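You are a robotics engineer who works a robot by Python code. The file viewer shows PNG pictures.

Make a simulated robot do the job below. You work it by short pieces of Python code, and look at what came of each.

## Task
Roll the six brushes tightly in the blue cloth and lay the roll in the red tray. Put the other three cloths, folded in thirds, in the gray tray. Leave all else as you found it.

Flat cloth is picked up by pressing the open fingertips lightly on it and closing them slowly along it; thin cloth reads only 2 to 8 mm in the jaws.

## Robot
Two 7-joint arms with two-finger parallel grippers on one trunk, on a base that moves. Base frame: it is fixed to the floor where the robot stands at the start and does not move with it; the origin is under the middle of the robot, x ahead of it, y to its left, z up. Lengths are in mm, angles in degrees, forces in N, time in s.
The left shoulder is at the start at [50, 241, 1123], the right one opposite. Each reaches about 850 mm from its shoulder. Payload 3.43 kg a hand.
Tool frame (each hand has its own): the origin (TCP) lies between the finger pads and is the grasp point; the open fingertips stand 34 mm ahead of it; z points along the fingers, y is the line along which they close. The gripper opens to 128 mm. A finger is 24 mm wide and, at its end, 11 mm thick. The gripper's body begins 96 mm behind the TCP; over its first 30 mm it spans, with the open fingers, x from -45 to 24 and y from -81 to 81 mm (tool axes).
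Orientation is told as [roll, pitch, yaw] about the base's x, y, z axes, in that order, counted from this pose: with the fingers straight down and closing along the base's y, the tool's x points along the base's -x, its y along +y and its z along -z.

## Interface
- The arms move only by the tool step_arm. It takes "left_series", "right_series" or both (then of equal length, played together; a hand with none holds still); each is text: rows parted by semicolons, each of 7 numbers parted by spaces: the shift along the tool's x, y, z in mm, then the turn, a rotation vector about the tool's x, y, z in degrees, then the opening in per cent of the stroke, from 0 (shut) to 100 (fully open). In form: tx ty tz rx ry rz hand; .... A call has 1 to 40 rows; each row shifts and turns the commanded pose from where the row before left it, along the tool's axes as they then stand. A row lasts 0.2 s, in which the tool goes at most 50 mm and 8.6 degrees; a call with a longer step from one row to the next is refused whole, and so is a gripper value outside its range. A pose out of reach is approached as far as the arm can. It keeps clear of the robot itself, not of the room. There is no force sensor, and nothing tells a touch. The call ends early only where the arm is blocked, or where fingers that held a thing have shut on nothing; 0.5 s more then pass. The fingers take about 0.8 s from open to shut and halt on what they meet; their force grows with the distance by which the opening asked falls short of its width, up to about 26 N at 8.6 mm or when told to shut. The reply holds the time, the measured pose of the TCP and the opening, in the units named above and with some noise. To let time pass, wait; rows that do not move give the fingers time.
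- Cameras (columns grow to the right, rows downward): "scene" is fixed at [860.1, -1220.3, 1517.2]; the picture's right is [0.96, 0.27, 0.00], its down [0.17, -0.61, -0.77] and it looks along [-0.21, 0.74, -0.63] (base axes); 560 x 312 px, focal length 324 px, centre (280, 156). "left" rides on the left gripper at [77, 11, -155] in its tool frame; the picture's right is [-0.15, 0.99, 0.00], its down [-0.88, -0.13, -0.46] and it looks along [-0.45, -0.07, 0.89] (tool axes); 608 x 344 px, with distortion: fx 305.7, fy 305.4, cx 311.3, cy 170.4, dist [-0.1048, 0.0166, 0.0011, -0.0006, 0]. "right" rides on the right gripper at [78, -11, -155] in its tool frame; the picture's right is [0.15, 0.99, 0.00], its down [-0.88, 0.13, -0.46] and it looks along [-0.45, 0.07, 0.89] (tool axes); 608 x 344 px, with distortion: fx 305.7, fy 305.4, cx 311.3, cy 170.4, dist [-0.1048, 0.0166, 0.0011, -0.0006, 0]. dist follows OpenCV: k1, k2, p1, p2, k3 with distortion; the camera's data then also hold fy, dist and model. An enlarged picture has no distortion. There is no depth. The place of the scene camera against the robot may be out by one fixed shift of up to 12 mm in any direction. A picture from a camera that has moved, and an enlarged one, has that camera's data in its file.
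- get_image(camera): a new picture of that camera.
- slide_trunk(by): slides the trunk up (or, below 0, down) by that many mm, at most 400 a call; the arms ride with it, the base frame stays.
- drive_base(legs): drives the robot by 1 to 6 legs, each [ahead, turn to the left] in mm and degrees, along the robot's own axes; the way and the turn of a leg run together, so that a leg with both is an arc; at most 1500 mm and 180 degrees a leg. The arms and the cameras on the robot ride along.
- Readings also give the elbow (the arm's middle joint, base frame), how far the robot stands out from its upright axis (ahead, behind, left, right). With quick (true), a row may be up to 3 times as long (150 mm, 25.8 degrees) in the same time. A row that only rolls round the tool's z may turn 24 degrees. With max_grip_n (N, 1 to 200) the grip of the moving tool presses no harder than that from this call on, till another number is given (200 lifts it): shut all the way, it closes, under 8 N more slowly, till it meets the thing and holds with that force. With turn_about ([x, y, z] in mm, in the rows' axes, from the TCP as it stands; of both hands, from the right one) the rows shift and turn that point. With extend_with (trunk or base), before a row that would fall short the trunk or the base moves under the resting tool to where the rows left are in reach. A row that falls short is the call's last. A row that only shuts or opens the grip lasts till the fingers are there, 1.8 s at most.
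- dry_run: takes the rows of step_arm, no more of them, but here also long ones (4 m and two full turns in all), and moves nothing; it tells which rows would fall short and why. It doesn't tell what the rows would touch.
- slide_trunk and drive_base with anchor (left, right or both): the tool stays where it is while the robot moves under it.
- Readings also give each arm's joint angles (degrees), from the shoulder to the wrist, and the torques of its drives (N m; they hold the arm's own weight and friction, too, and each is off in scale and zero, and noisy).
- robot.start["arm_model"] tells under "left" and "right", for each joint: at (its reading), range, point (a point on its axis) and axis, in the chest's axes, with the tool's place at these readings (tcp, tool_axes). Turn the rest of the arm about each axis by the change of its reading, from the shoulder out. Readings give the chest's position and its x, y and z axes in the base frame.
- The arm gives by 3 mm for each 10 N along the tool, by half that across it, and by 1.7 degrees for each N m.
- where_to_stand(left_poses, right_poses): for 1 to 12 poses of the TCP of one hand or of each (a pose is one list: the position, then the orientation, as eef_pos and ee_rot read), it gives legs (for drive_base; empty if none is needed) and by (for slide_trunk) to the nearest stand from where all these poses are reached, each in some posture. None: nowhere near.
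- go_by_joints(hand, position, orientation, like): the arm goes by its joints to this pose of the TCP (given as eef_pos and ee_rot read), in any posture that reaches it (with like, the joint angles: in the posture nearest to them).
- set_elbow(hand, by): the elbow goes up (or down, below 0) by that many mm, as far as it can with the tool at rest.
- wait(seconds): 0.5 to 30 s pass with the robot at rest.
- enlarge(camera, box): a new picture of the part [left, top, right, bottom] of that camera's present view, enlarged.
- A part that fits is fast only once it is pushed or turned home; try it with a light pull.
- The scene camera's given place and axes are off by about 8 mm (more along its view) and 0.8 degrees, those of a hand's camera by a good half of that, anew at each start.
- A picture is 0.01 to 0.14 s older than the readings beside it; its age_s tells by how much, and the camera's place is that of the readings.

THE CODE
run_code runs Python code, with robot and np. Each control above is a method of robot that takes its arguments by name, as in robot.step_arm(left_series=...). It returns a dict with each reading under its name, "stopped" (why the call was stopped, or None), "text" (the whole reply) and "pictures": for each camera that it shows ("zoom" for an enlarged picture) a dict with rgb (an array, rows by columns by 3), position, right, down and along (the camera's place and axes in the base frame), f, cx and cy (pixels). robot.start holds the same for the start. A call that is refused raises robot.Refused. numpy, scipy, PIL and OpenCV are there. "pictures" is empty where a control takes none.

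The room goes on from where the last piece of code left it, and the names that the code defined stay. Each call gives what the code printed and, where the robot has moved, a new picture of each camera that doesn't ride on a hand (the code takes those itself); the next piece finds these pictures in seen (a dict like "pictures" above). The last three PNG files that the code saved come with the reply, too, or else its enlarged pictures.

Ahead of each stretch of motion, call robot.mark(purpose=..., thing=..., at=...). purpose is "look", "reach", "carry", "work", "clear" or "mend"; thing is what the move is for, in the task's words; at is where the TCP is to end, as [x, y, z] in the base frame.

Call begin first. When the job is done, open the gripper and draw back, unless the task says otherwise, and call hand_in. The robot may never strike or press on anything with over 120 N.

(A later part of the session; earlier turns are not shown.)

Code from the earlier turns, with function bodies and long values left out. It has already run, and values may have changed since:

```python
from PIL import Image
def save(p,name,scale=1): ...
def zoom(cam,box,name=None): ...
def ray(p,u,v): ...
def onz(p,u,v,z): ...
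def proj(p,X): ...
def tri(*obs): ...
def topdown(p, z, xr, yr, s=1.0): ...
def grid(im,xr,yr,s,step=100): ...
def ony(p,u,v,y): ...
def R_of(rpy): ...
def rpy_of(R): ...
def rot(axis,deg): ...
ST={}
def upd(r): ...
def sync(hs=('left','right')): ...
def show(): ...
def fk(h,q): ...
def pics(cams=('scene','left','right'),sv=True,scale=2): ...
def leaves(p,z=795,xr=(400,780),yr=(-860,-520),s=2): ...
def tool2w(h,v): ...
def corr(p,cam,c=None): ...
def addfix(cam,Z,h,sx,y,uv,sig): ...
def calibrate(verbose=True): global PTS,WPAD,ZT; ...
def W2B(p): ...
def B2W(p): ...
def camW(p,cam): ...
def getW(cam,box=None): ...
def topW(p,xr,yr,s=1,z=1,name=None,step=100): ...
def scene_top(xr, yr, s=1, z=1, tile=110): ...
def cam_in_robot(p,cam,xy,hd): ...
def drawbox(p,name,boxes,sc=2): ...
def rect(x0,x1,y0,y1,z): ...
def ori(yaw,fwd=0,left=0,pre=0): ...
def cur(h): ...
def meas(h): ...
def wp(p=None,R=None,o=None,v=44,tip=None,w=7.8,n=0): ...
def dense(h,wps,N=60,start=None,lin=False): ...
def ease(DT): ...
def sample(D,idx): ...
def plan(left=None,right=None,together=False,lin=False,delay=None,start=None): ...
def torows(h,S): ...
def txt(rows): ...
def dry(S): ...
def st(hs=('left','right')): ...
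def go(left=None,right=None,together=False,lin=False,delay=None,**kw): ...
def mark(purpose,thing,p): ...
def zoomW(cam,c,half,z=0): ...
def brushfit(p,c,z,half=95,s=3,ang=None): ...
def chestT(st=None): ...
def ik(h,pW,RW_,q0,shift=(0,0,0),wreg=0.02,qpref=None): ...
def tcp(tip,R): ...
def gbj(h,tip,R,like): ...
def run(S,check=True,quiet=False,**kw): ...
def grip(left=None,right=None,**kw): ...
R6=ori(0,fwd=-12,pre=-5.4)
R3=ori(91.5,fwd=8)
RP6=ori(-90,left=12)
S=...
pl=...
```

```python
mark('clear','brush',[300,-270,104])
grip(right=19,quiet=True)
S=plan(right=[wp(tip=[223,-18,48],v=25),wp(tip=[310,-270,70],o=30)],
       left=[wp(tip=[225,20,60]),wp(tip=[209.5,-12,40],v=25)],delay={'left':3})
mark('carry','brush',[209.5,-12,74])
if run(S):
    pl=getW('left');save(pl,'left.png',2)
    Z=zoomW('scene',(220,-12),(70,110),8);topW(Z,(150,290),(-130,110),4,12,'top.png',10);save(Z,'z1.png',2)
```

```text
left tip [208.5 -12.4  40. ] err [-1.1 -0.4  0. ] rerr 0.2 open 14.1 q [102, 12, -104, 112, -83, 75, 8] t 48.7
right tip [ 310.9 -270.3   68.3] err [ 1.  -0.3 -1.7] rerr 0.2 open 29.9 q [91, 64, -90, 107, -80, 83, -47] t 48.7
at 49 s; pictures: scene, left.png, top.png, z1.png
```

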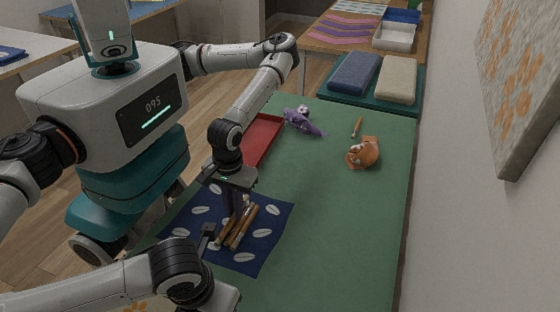

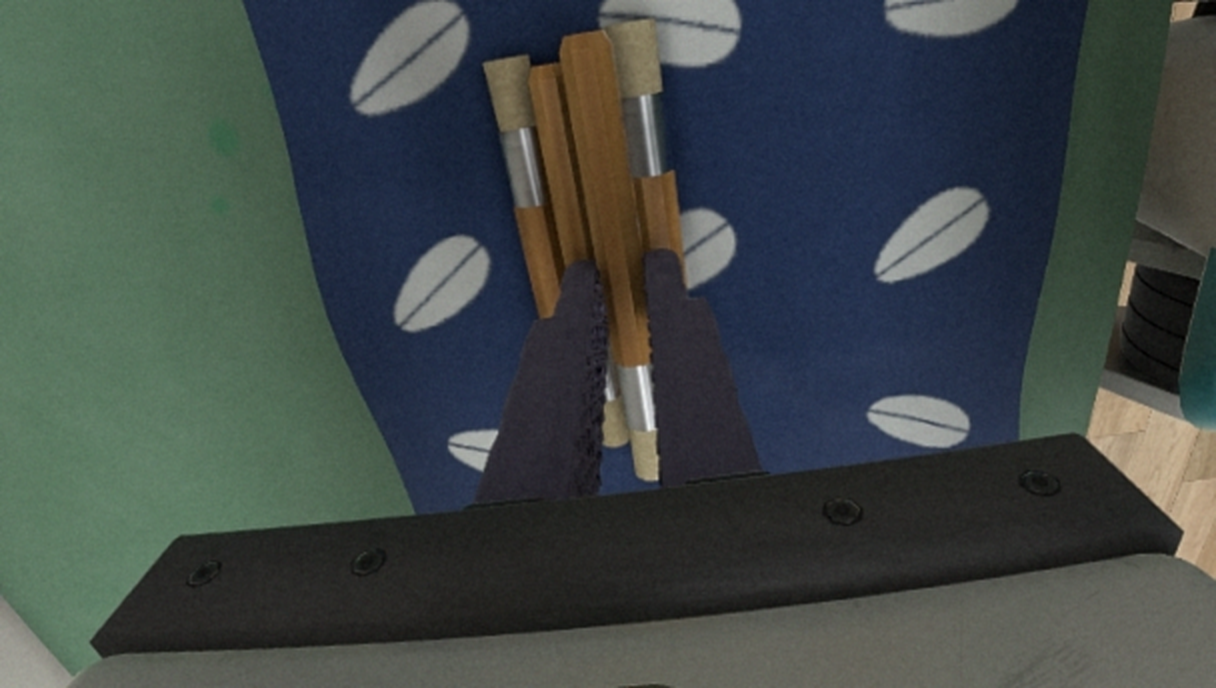

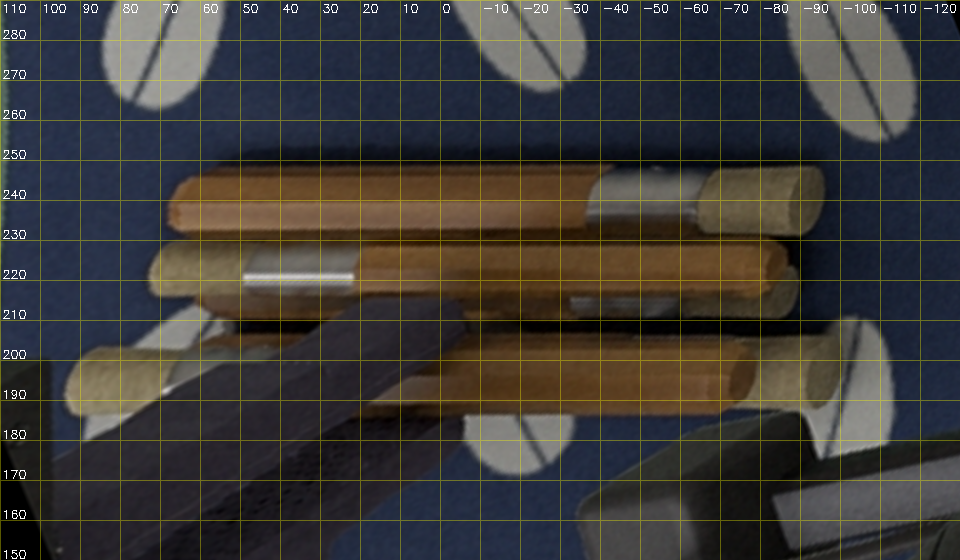

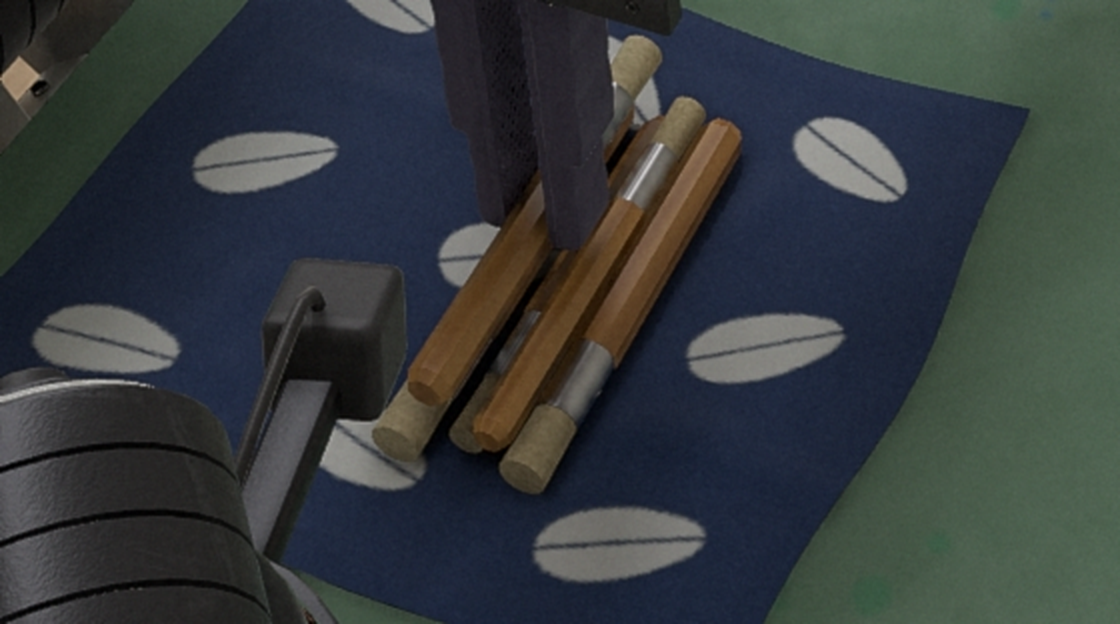

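```python
mark('carry','brush',[209,-12,57])
go(left=[wp(tip=[209.5,-12,23.5],v=9)],quiet=True)
grip(left=21,quiet=True)
R2=ori(89.3,left=12)
S=plan(left=[wp(tip=[210,-8,52],v=25),wp(tip=[330,300,115],o=32,R=ori(90,left=6)),wp(tip=[415,540,95],R=R2),wp(tip=[426,582,35],v=30)])
mark('reach','brush',[426,575,68])
if run(S):
    pl=getW('left');save(pl,'left.png',2);print(brushfit(pl,np.array([426,614.]),7)[0])
    Z=zoomW('scene',(220,-12),(70,110),8);topW(Z,(150,290),(-130,110),4,12,'top.png',10);save(Z,'z1.png',2)
```

```text
left tip [425.7 581.5  35.5] err [-0.3 -0.5  0.5] rerr 0.1 open 32.0 q [96, 51, -110, 44, -88, 80, -97] t 54.5
{'c': array([426.5, 609.4]), 'ang': np.float64(89.0), 'len': np.float64(101.5), 'wid': np.float64(13.6)}
at 54 s; pictures: scene, left.png, top.png, z1.png
```

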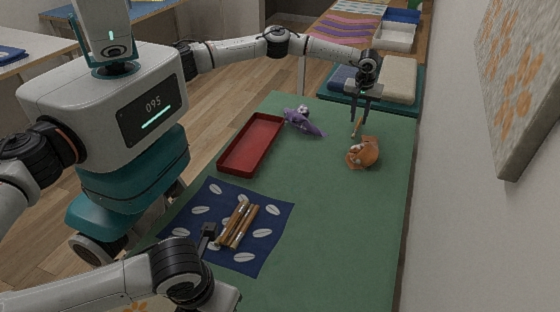

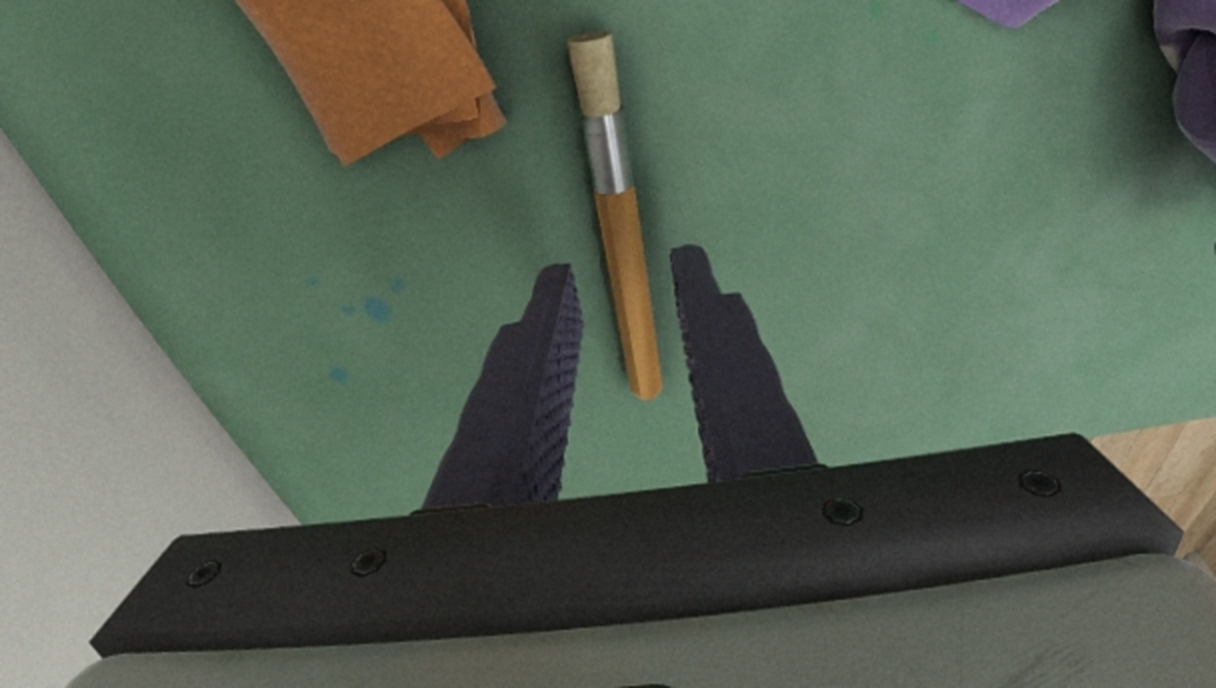

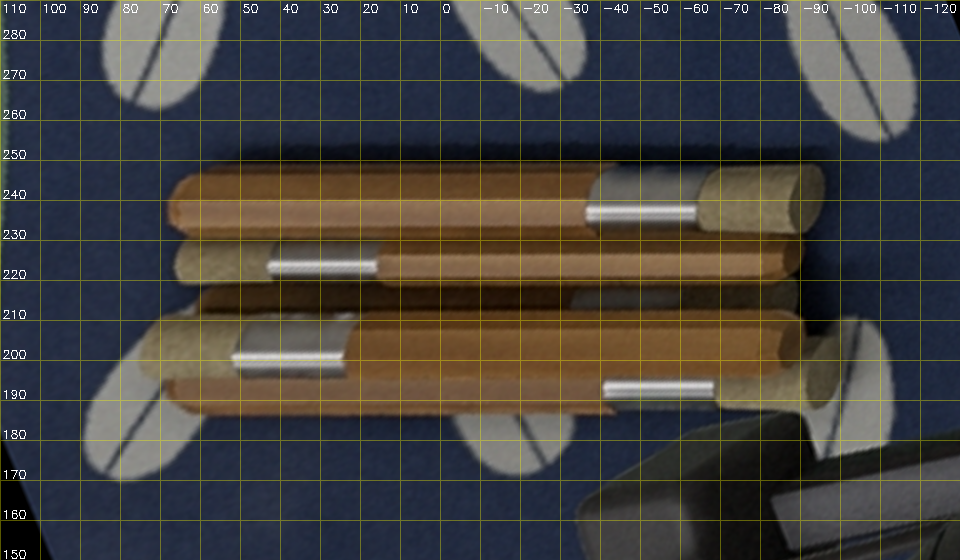

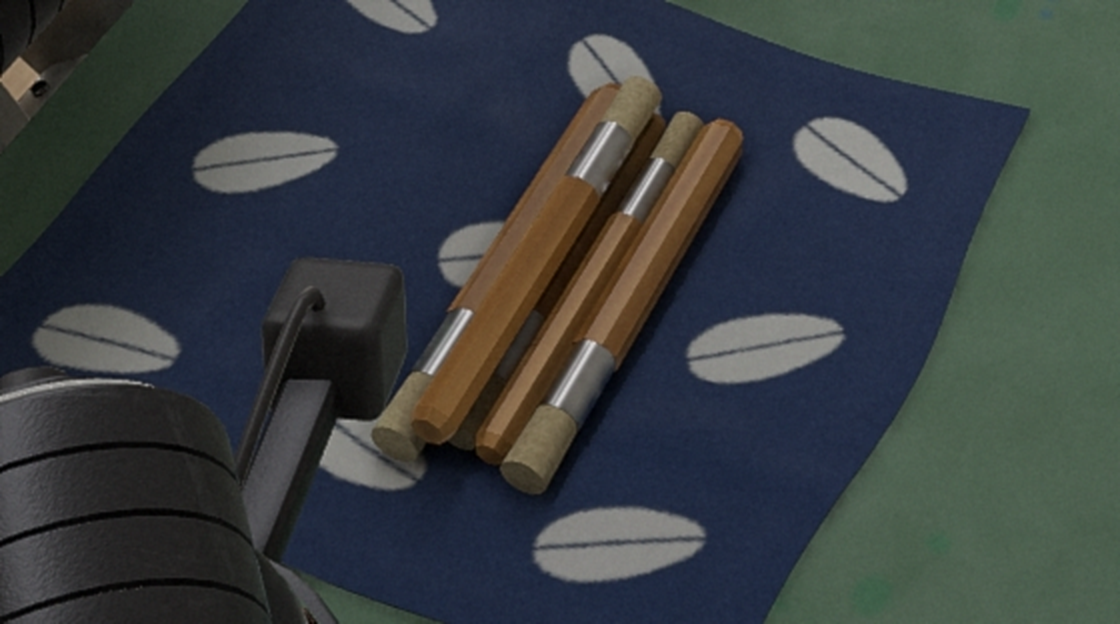

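```python
mark('reach','brush',[426,577,39])
go(left=[wp(tip=[426.6,584,5.5],v=12)],quiet=True)
grip(left=0)
S=plan(left=[wp(tip=[422,584,50],v=25),wp(tip=[390,520,115],R=ori(90,left=6)),wp(tip=[290,220,100],R=ori(90,left=12)),wp(tip=[223.5,-12,48]),wp(tip=[223.5,-12,30],v=9)])
```

```text
left tip [426.7 583.9   5.5] err [ 0.2 -0.1  0. ] rerr 0.1 open 12.8 q [92, 50, -110, 42, -87, 77, -98] t 56.3
at 56 s; pictures: scene
```

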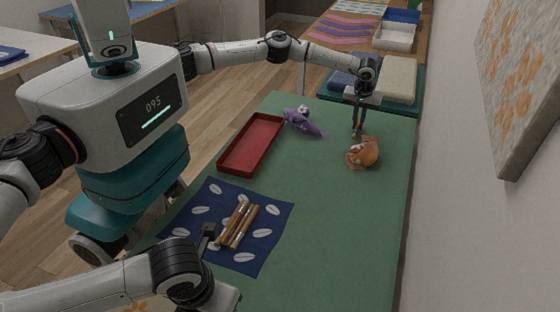

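```python
S=plan(left=[wp(tip=[422,580,50],v=25),wp(tip=[385,500,100]),wp(tip=[290,220,90],R=ori(90,left=12)),wp(tip=[223.5,-12,48]),wp(tip=[223.5,-12,30],v=9)])
mark('carry','brush',[223.5,-19,63])
if run(S):
    pl=getW('left');save(pl,'left.png',2)
    Z=zoomW('scene',(220,-12),(70,110),8);save(Z,'z1.png',2)
```

```text
STOP stopped in row 11 (left hand): the held thing left the tool; the commanded pose is now the measured one {'stopped in row 11 (left hand)': 'the held thing left the tool; the commanded pose is now the measured one'}
left tip [307.4 277.6  93.6] err [0. 0. 0.] rerr 0.0 open 0.0 q [110, 50, -109, 110, -86, 93, -33] t 58.7
right tip [ 311.  -270.4   68.2] err [ 1.1 -0.4 -1.8] rerr 0.2 open 29.9 q [92, 64, -92, 107, -80, 82, -48] t 58.7
at 59 s; pictures: scene
```

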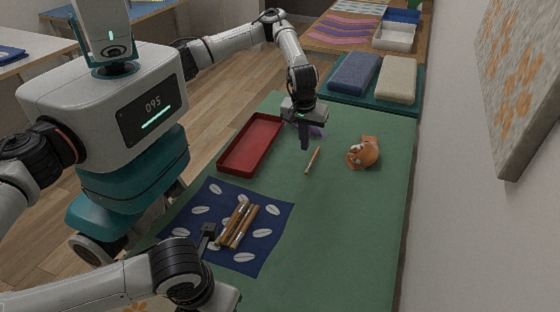

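```python
Z=zoomW('scene',(340,350),(110,120),7);save(Z,'z1.png',2)
f,im=brushfit(Z,np.array([340,370.]),7,half=120);print(f);Image.fromarray(grid(im,(220,460),(250,490),3,20)).save('top.png')
pl=getW('left');save(pl,'left.png',2);print(brushfit(pl,np.array([340,370.]),7,half=120)[0])
```

```text
{'c': array([324.5, 360. ]), 'ang': np.float64(90.5), 'len': np.float64(103.4), 'wid': np.float64(15.2)}
{'c': array([444.3, 385.6]), 'ang': np.float64(90.8), 'len': np.float64(104.4), 'wid': np.float64(32.9)}
at 59 s; pictures: z1.png, top.png, left.png
```

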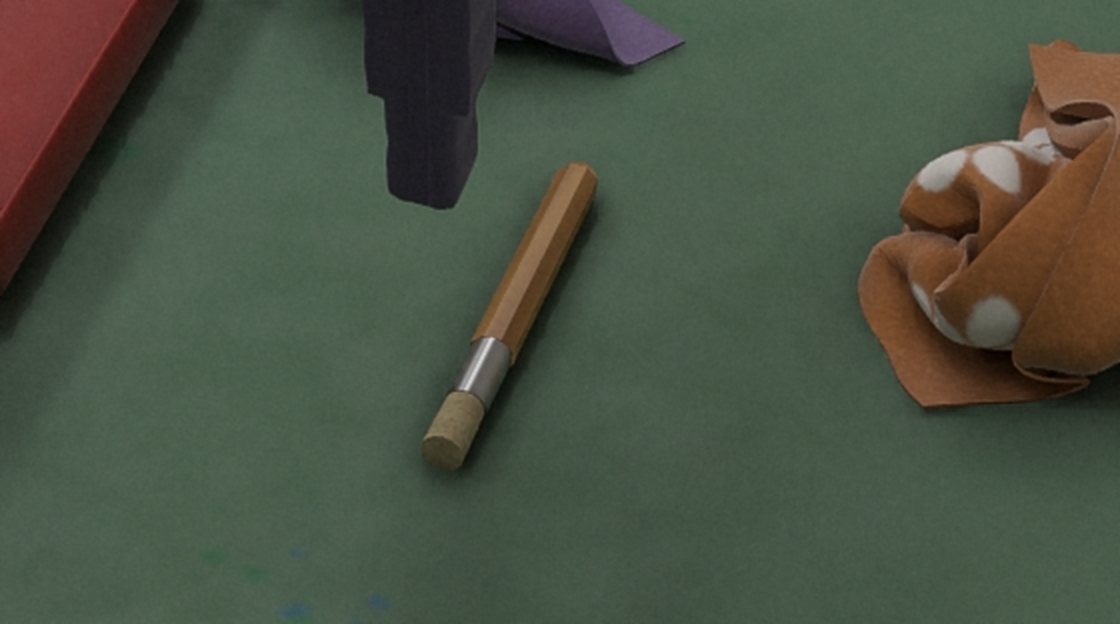

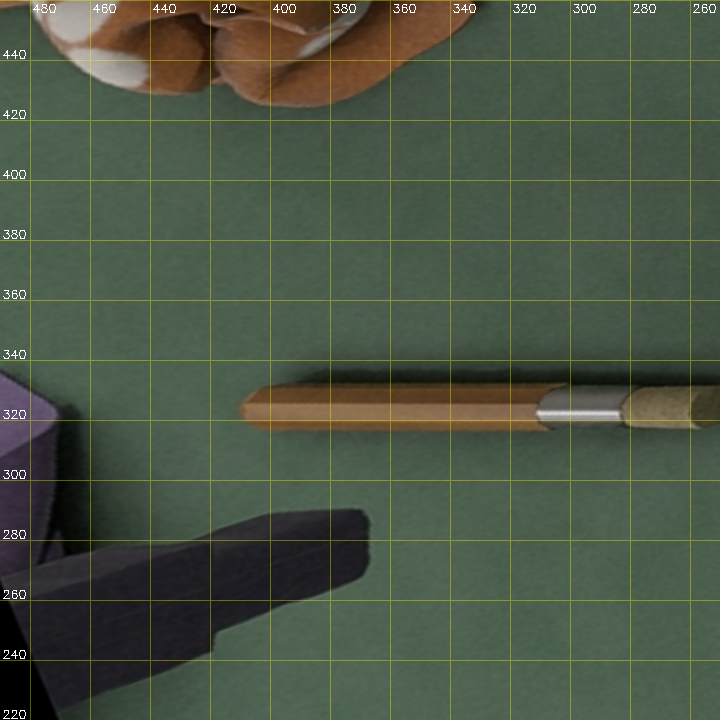

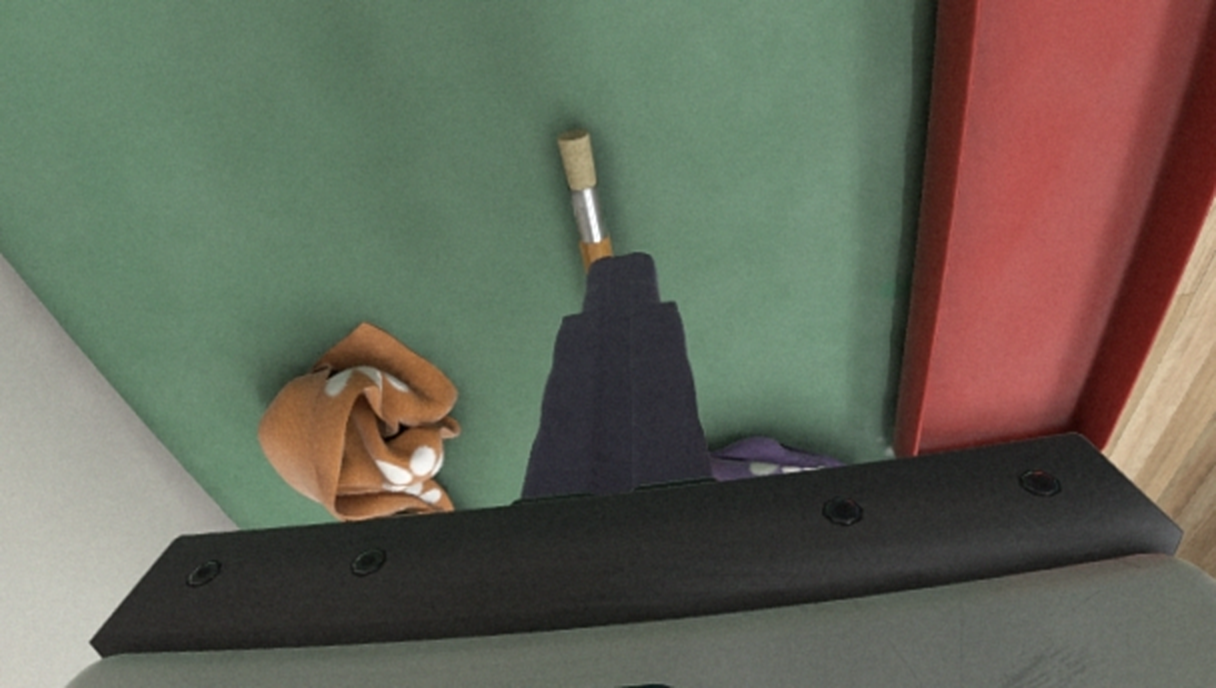

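```python
ORANGEPICS=[pl]
mark('mend','brush',[324.5,331,35])
go(left=[wp(tip=[324.5,331,30],R=ori(90.5),o=36,v=30),wp(tip=[324.8,331,0.5],v=10)])
print(ST['left_joint torques'])
grip(left=0)
pl=getW('left');save(pl,'left.png',2);ORANGEPICS.append(pl)
Z=zoomW('scene',(324,331),(40,50),7);save(Z,'z1.png',2)
```

```text
left tip [324.9 331.3   2.3] err [0.2 0.2 1.8] rerr 0.2 open 36.2 q [98, 62, -110, 102, -89, 77, -51] t 60.7
[10.07, -1.39, 7.58, -0.13, -0.02, -0.17, -0.04]
left tip [325.2 331.3   2.3] err [0.5 0.3 1.8] rerr 0.2 open 12.8 q [98, 62, -110, 102, -89, 77, -51] t 61.5
at 62 s; pictures: scene, left.png, z1.png
```

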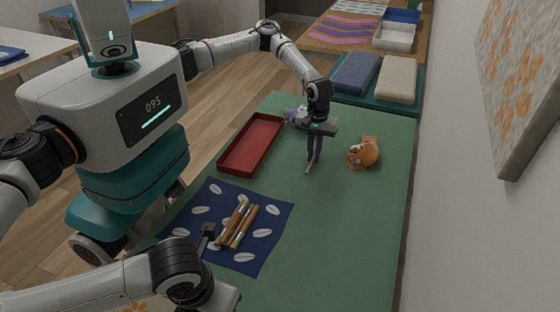

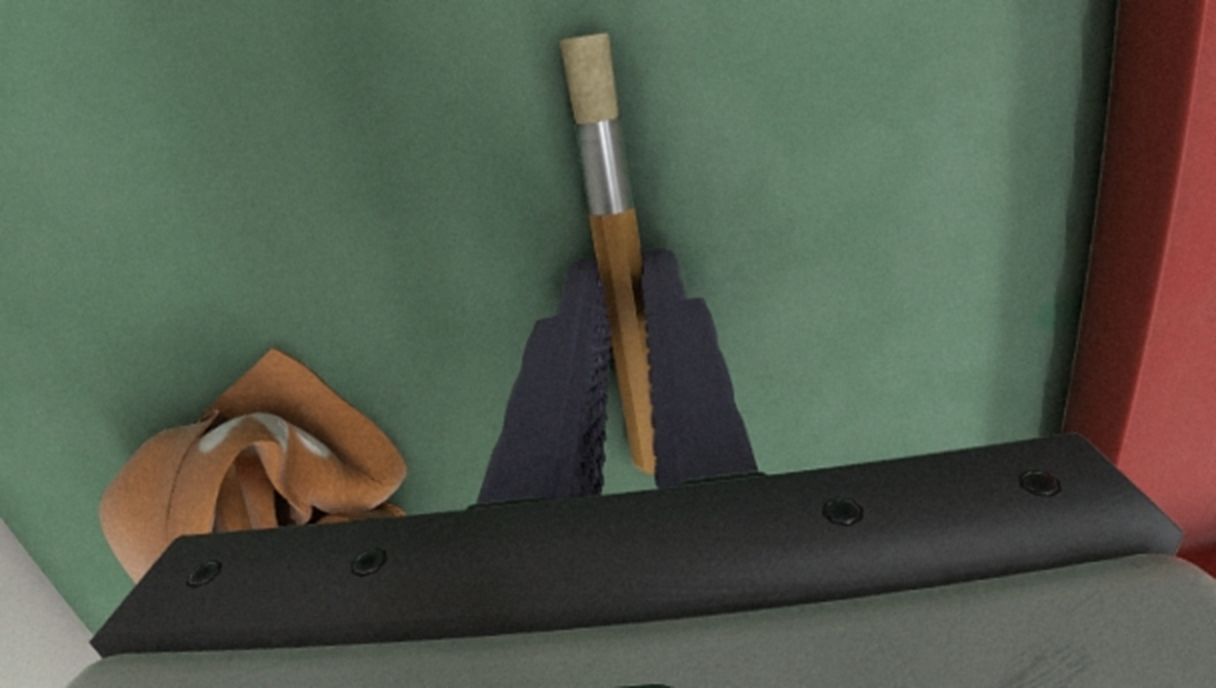

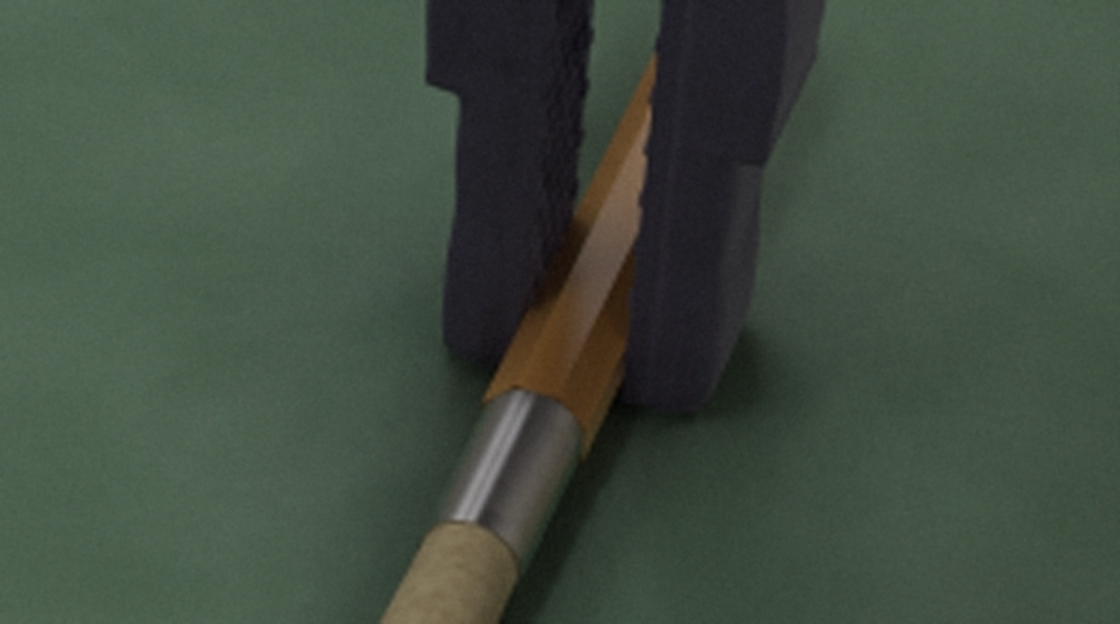

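```python
S=plan(left=[wp(tip=[321,322,40],v=25),wp(tip=[250,90,65],R=ori(90)),wp(tip=[223.5,-12,48],v=35),wp(tip=[223.5,-12,28],v=9)])
mark('carry','brush',[223.5,-12,62])
if run(S):
    pl=getW('left');save(pl,'left.png',2)
    Z=zoomW('scene',(220,-12),(70,110),8);save(Z,'z1.png',2)
```

```text
left tip [223.5 -12.1  28.8] err [ 0.  -0.1  0.8] rerr 0.1 open 12.8 q [99, 12, -104, 108, -85, 76, 5] t 64.7
at 65 s; pictures: scene, left.png, z1.png
```

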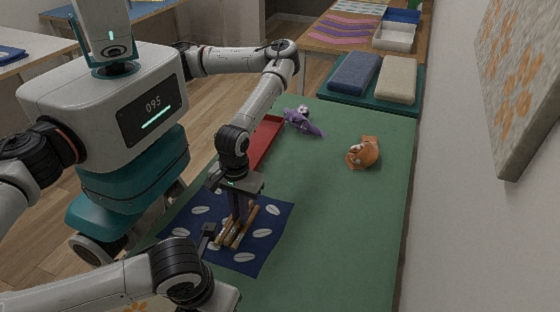

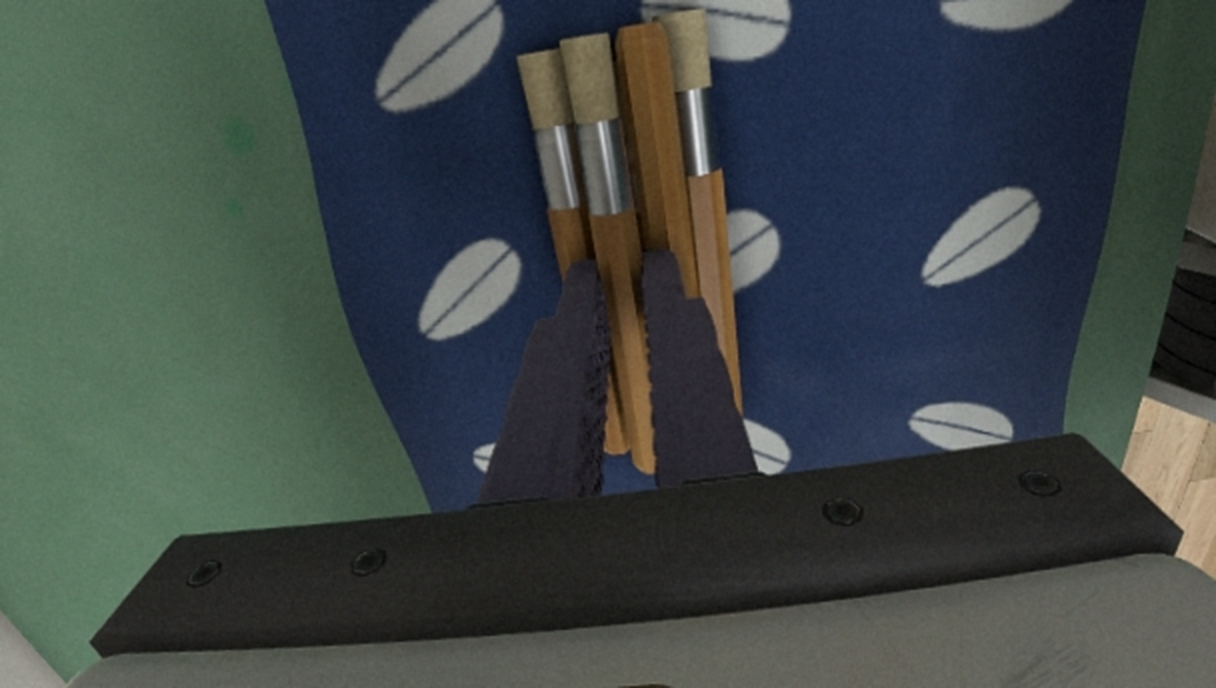

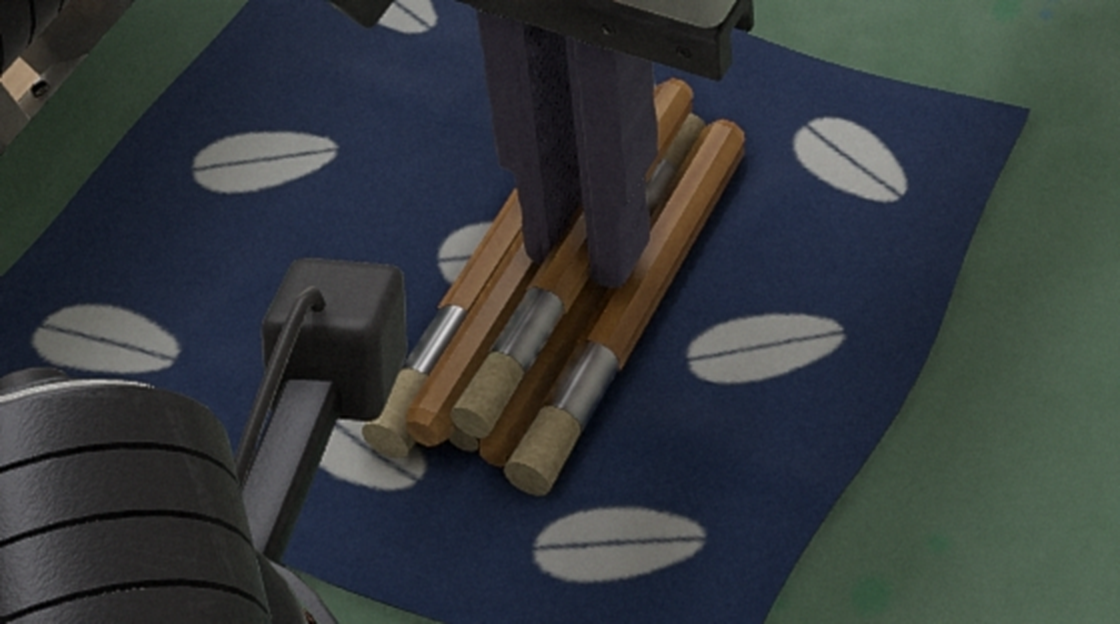

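```python
def track(h,poses,q0,shift=(0,0,0)):
    q=np.array(q0,float);out=[]
    for tip,R in poses:
        q,e,el=ik(h,tcp(tip,R),R,q,shift=shift,qpref=0.7*q+0.3*np.array([85,40,-90,90,-85,70,q[6]]));out.append((q.astype(int).tolist(),e,el.tolist()))
    return out
for d,dz in((130,0),(160,0),(130,-80),(160,-80)):
    for lean in(-22,):
        ps=[([205,40,8+max(0,f-30)*0.7],ori(90,fwd=f,left=lean)) for f in(0,-35,0,25,45,55,65)]
        print(d,dz,lean)
        for f,o in zip((0,-35,0,25,45,55,65),track('left',ps,ST['left_joint angles'],(-d,0,dz))): print('   ',f,o)
```

```text
130 0 -22
    0 ([86, 36, -97, 99, -84, 62, -29], 0.0, [57.0, 399.0, 304.0])
    -35 ([77, 14, -87, 48, -62, 97, -49], 0.0, [92.0, 292.0, 259.0])
    0 ([78, 36, -86, 99, -90, 69, -29], 0.0, [52.0, 400.0, 272.0])
    25 ([71, 43, -88, 122, -128, 62, -11], 0.0, [22.0, 432.0, 249.0])
    45 ([62, 45, -91, 132, -164, 65, 0], 0.0, [1.0, 440.0, 216.0])
    55 ([-18, -23, -6, 133, -164, 67, -117], 18.6, [-276.0, 112.0, 49.0])
    65 ([-26, -23, -10, 133, -164, 52, -123], 5.6, [-311.0, 110.0, 61.0])
160 0 -22
    0 ([85, 33, -95, 91, -82, 64, -35], 0.0, [35.0, 386.0, 300.0])
    -35 ([78, 5, -85, 28, -65, 103, -58], 0.1, [69.0, 240.0, 262.0])
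    0 ([77, 33, -84, 91, -89, 70, -34], 0.0, [30.0, 385.0, 267.0])
    25 ([72, 41, -86, 116, -124, 61, -16], 0.0, [-2.0, 424.0, 248.0])
    45 ([62, 44, -89, 127, -160, 62, -4], 0.0, [-26.0, 436.0, 216.0])
    55 ([3, 17, -26, 128, -164, 65, -68], 17.1, [-201.0, 318.0, 28.0])
    65 ([-19, -23, -7, 129, -164, 53, -122], 6.5, [-308.0, 111.0, 50.0])
130 -80 -22
    0 ([92, 36, -91, 100, -78, 71, -28], 0.0, [56.0, 402.0, 256.0])
    -35 ([84, 17, -84, 53, -58, 102, -42], 0.0, [96.0, 304.0, 216.0])
    0 ([86, 36, -83, 100, -82, 76, -27], 0.0, [56.0, 401.0, 230.0])
    25 ([83, 44, -85, 125, -114, 67, -11], 0.0, [31.0, 434.0, 219.0])
    45 ([77, 46, -89, 138, -148, 71, 0], 0.0, [20.0, 442.0, 192.0])
    55 ([78, 45, -97, 142, -164, 72, 7], 2.5, [22.0, 440.0, 195.0])
    65 ([129, -3, -147, 142, -164, 78, 75], 20.9, [45.0, 206.0, 427.0])
160 -80 -22
    0 ([92, 33, -90, 93, -77, 72, -33], 0.0, [34.0, 389.0, 253.0])
    -35 ([85, 9, -83, 36, -61, 107, -50], 0.0, [73.0, 261.0, 219.0])
    0 ([86, 33, -82, 93, -82, 77, -32], 0.0, [35.0, 387.0, 228.0])
    25 ([83, 42, -84, 118, -112, 66, -16], 0.0, [7.0, 427.0, 218.0])
    45 ([76, 45, -87, 132, -145, 67, -4], 0.0, [-9.0, 440.0, 191.0])
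    55 ([73, 45, -90, 136, -163, 69, 1], 0.0, [-14.0, 441.0, 175.0])
    65 ([-10, -23, -7, 137, -164, 69, -116], 20.6, [-265.0, 111.0, -38.0])
at 65 s; pictures: none, as the robot has not moved
```

```python
mark('clear','brush',[310,98,90])
grip(left=20,quiet=True)
S=plan(left=[wp(tip=[225,-8,55],v=25),wp(tip=[315,100,45],o=30)],right=[wp(tip=[312,-124,45],R=ori(-90),o=30)],delay={'right':3})
print(dry(S))
if run(S):
    mark('reach','blue cloth',[315,100,79])
    r=upd(robot.drive_base(legs=[[-145,0]],anchor='both'));print({k:v for k,v in r.items() if k not in robot.start},r['stopped']);st();sync()
    print(B2W([*ST['robot x, y, heading'][:2],0]),ST['robot x, y, heading'])
    pl=getW('left');pr=getW('right');save(pl,'left.png',2);save(pr,'right.png',2)
    a=topW(pl,(170,380),(-30,180),3,2,step=10);b=topW(pr,(170,380),(-200,10),3,2,step=10);Image.fromarray(np.hstack([a,b])).save('top.png')
```

```text
every row is in reach
left tip [314.4 100.5  44.6] err [-0.6  0.6 -0.4] rerr 0.3 open 29.8 q [100, 30, -106, 103, -83, 78, -19] t 68.5
right tip [ 312.1 -124.2   43.7] err [ 0.1 -0.2 -1.3] rerr 0.0 open 29.9 q [92, 33, -95, 104, -89, 86, -19] t 68.5
{} None
left tip [317.6  98.1  44.9] err [ 2.6 -1.8 -0.1] rerr 0.4 open 29.8 q [95, 14, -102, 59, -80, 83, -47] t 71.9
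right tip [ 314.4 -125.7   43.3] err [ 2.4 -1.7 -1.7] rerr 0.1 open 29.9 q [90, 17, -94, 61, -88, 87, -46] t 71.9
[-268.3663565    -5.42236444 -797.        ] [138.5, -638.7, -6.6]
at 72 s; pictures: scene, left.png, right.png, top.png
```

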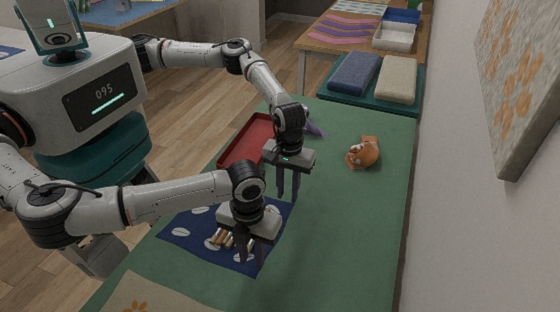

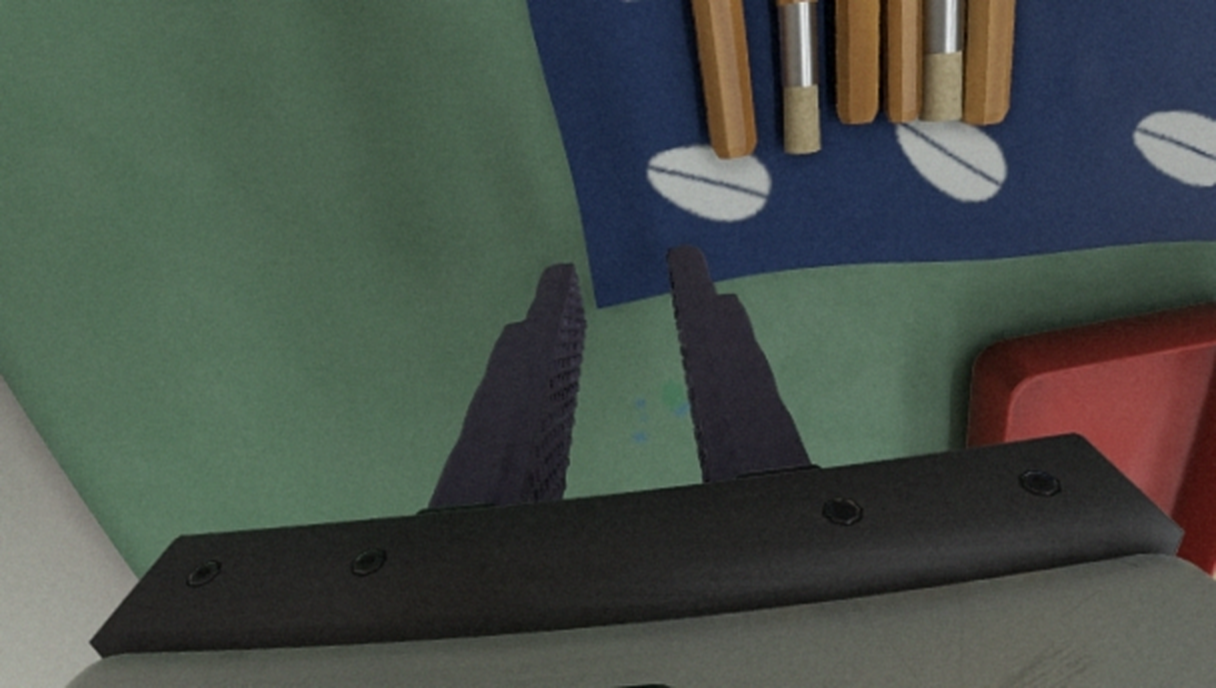

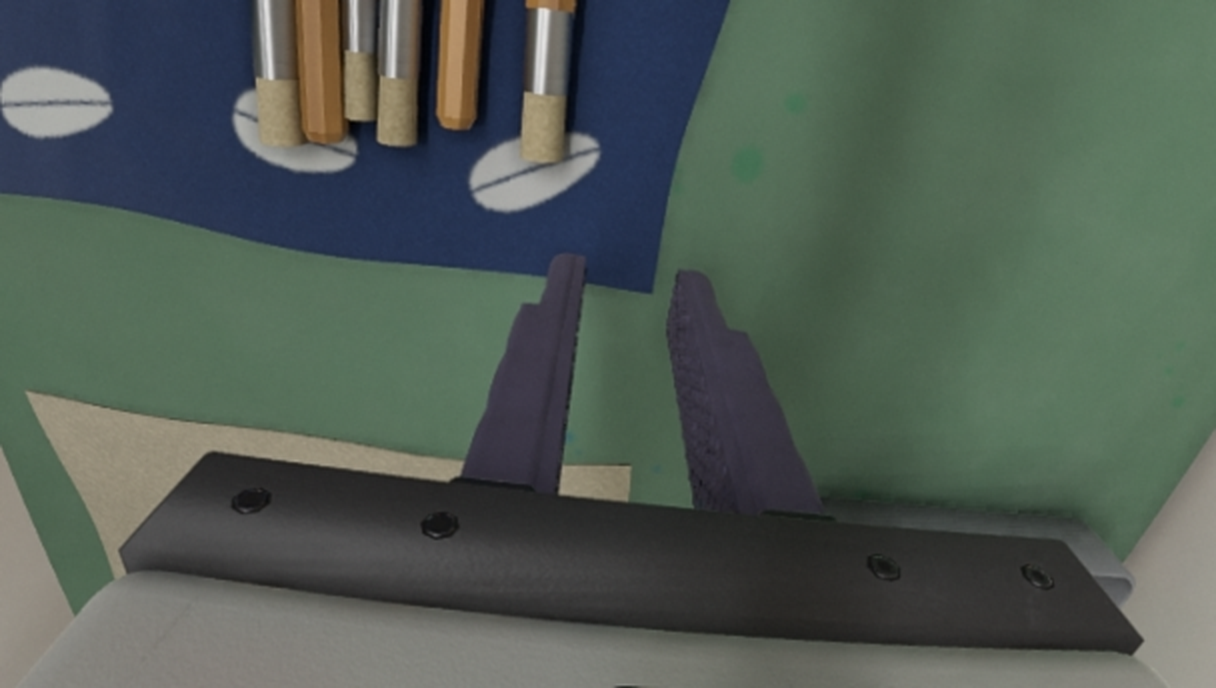

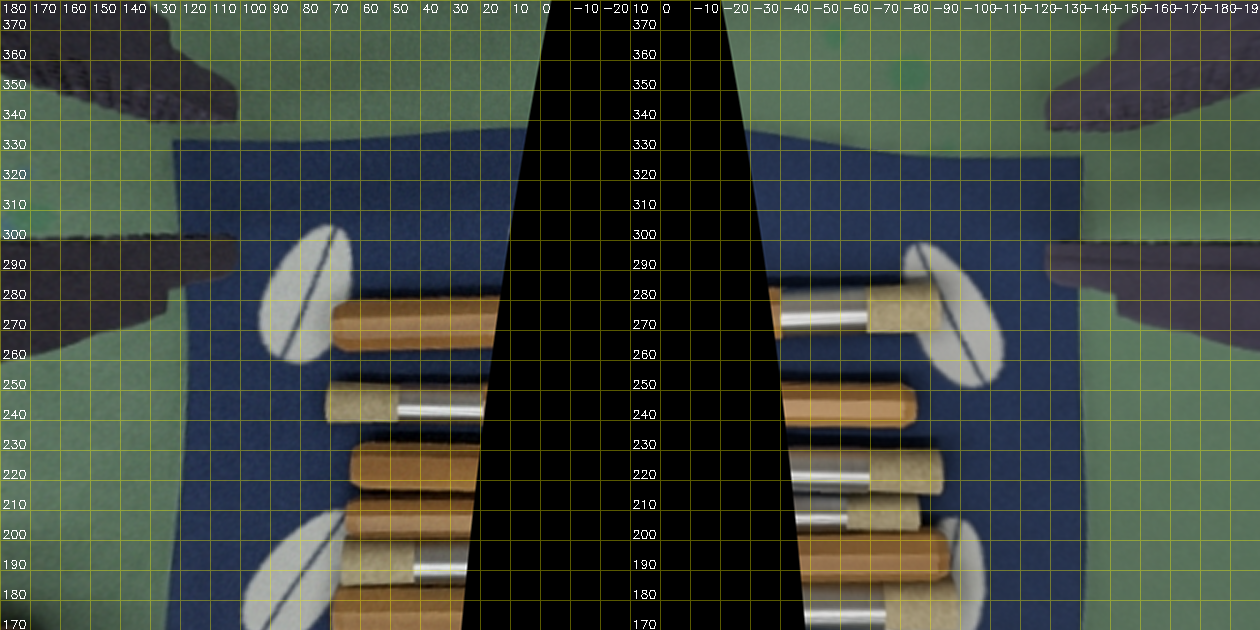

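```python
print(ST['left_joint torques'],ST['right_joint torques'])
mark('reach','blue cloth',[320,100,34])
go(left=[wp(tip=[320.5,100,12],R=ori(90),v=25),wp(tip=[320.5,100,0],v=6)],right=[wp(tip=[315.5,-122,12],R=ori(-90),v=25),wp(tip=[315.5,-122,0],v=6)])
print(ST['left_joint torques'],ST['right_joint torques'])
def tipzoom(h,half=(70,45)):
    u,v=(311,140) if h=='left' else (316,142)
    return getW(h,[u-half[0],v-half[1],u+half[0],v+half[1]])
def tips(name='tips.png',half=(70,45),hs=('left','right')):
    Z=[tipzoom(h,half) for h in hs];Image.fromarray(np.hstack([z['rgb'] for z in Z]).astype(np.uint8)).save(name);return Z
_=tips()
Z=zoomW('scene',(310,-12),(70,150),8);save(Z,'z1.png',2)
```

```text
[16.36, -0.2, 7.82, -1.88, -0.08, -0.03, -0.04] [17.04, 0.85, 5.75, -0.31, 0.09, -0.11, -0.11]
left tip [320.4  99.6   3.7] err [-0.2 -0.3  3.7] rerr 0.3 open 29.8 q [90, 13, -104, 56, -82, 79, -47] t 73.0
right tip [ 315.  -121.9    4.6] err [-0.5  0.1  4.6] rerr 0.1 open 29.9 q [87, 15, -95, 59, -90, 83, -47] t 73.0
[13.03, -1.0, 5.77, -1.82, -0.08, -0.14, -0.2] [12.39, -0.09, 4.17, -0.67, 0.12, -0.3, -0.18]
at 73 s; pictures: scene, tips.png, z1.png
```

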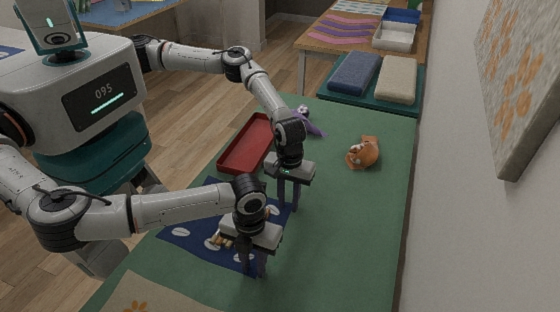

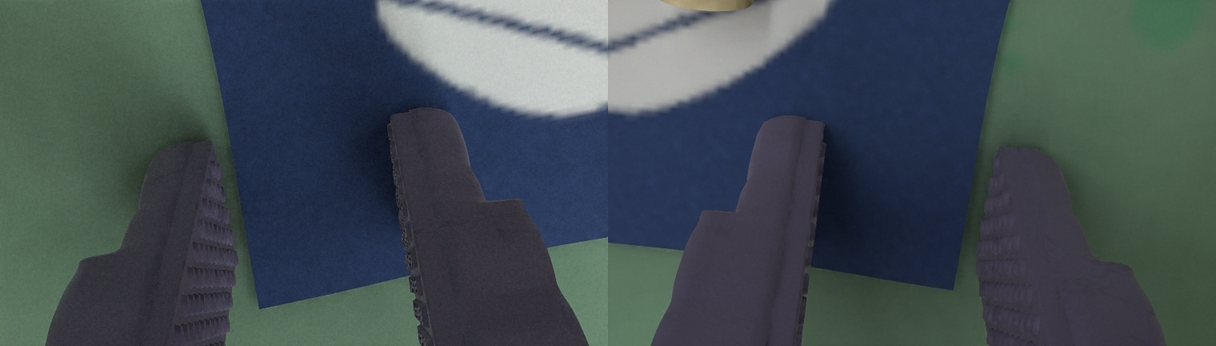

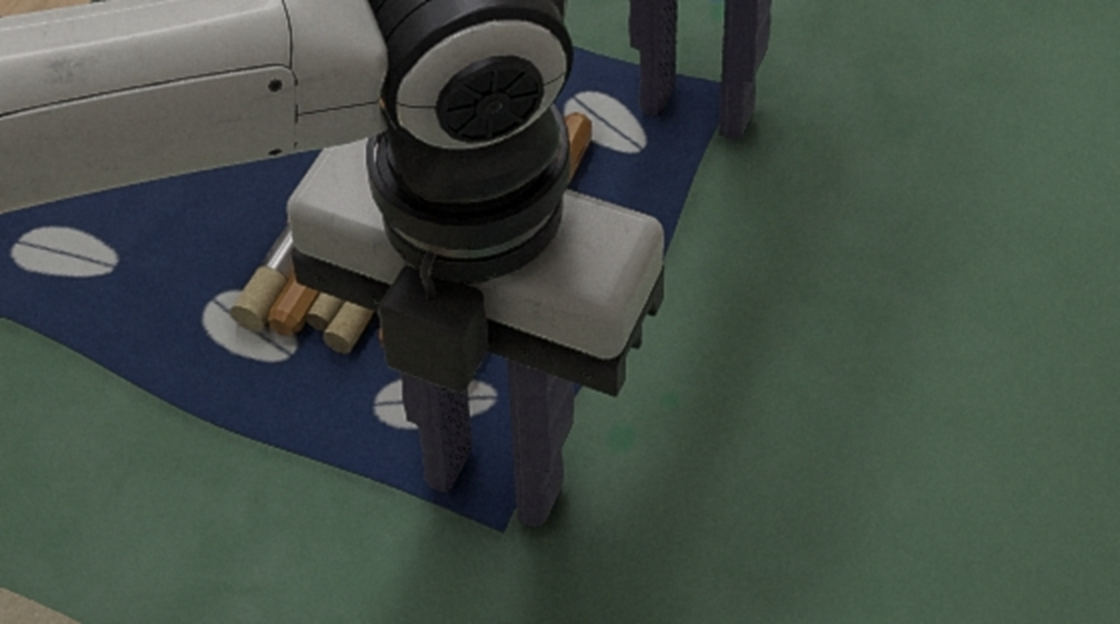

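```python
def pinch_rows(h,shift,n=6,z=None,o_end=0):
    p,R,o=cur(h);S=[];shift=np.array(shift,float);dz=np.zeros(3)
    if z is not None: dz[2]=z-(p+R[:,2]*34)[2]
    for i in range(1,n+3):
        S.append((p+dz+shift*np.clip((i-1)/n,0,1),R,o+(o_end-o)*min(1,i/n)))
    return S
mark('work','blue cloth',[306,100,35])
run({'left':pinch_rows('left',[-14,0,0],z=1),'right':pinch_rows('right',[-14,0,0],z=1.8)},check=False)
_=tips()
Z=zoomW('scene',(310,-122),(50,50),8);save(Z,'z1.png',2)
Z=zoomW('scene',(310,100),(50,50),8);save(Z,'z2.png',2)
```

```text
left tip [307.7  99.6   3.8] err [ 1.  -0.5  2.8] rerr 0.3 open 2.2 q [91, 15, -104, 62, -83, 78, -44] t 74.8
right tip [ 302.2 -121.4    4.6] err [0.4 0.6 2.8] rerr 0.4 open 4.6 q [87, 18, -95, 64, -90, 83, -43] t 74.8
at 75 s; pictures: scene, tips.png, z1.png, z2.png
```

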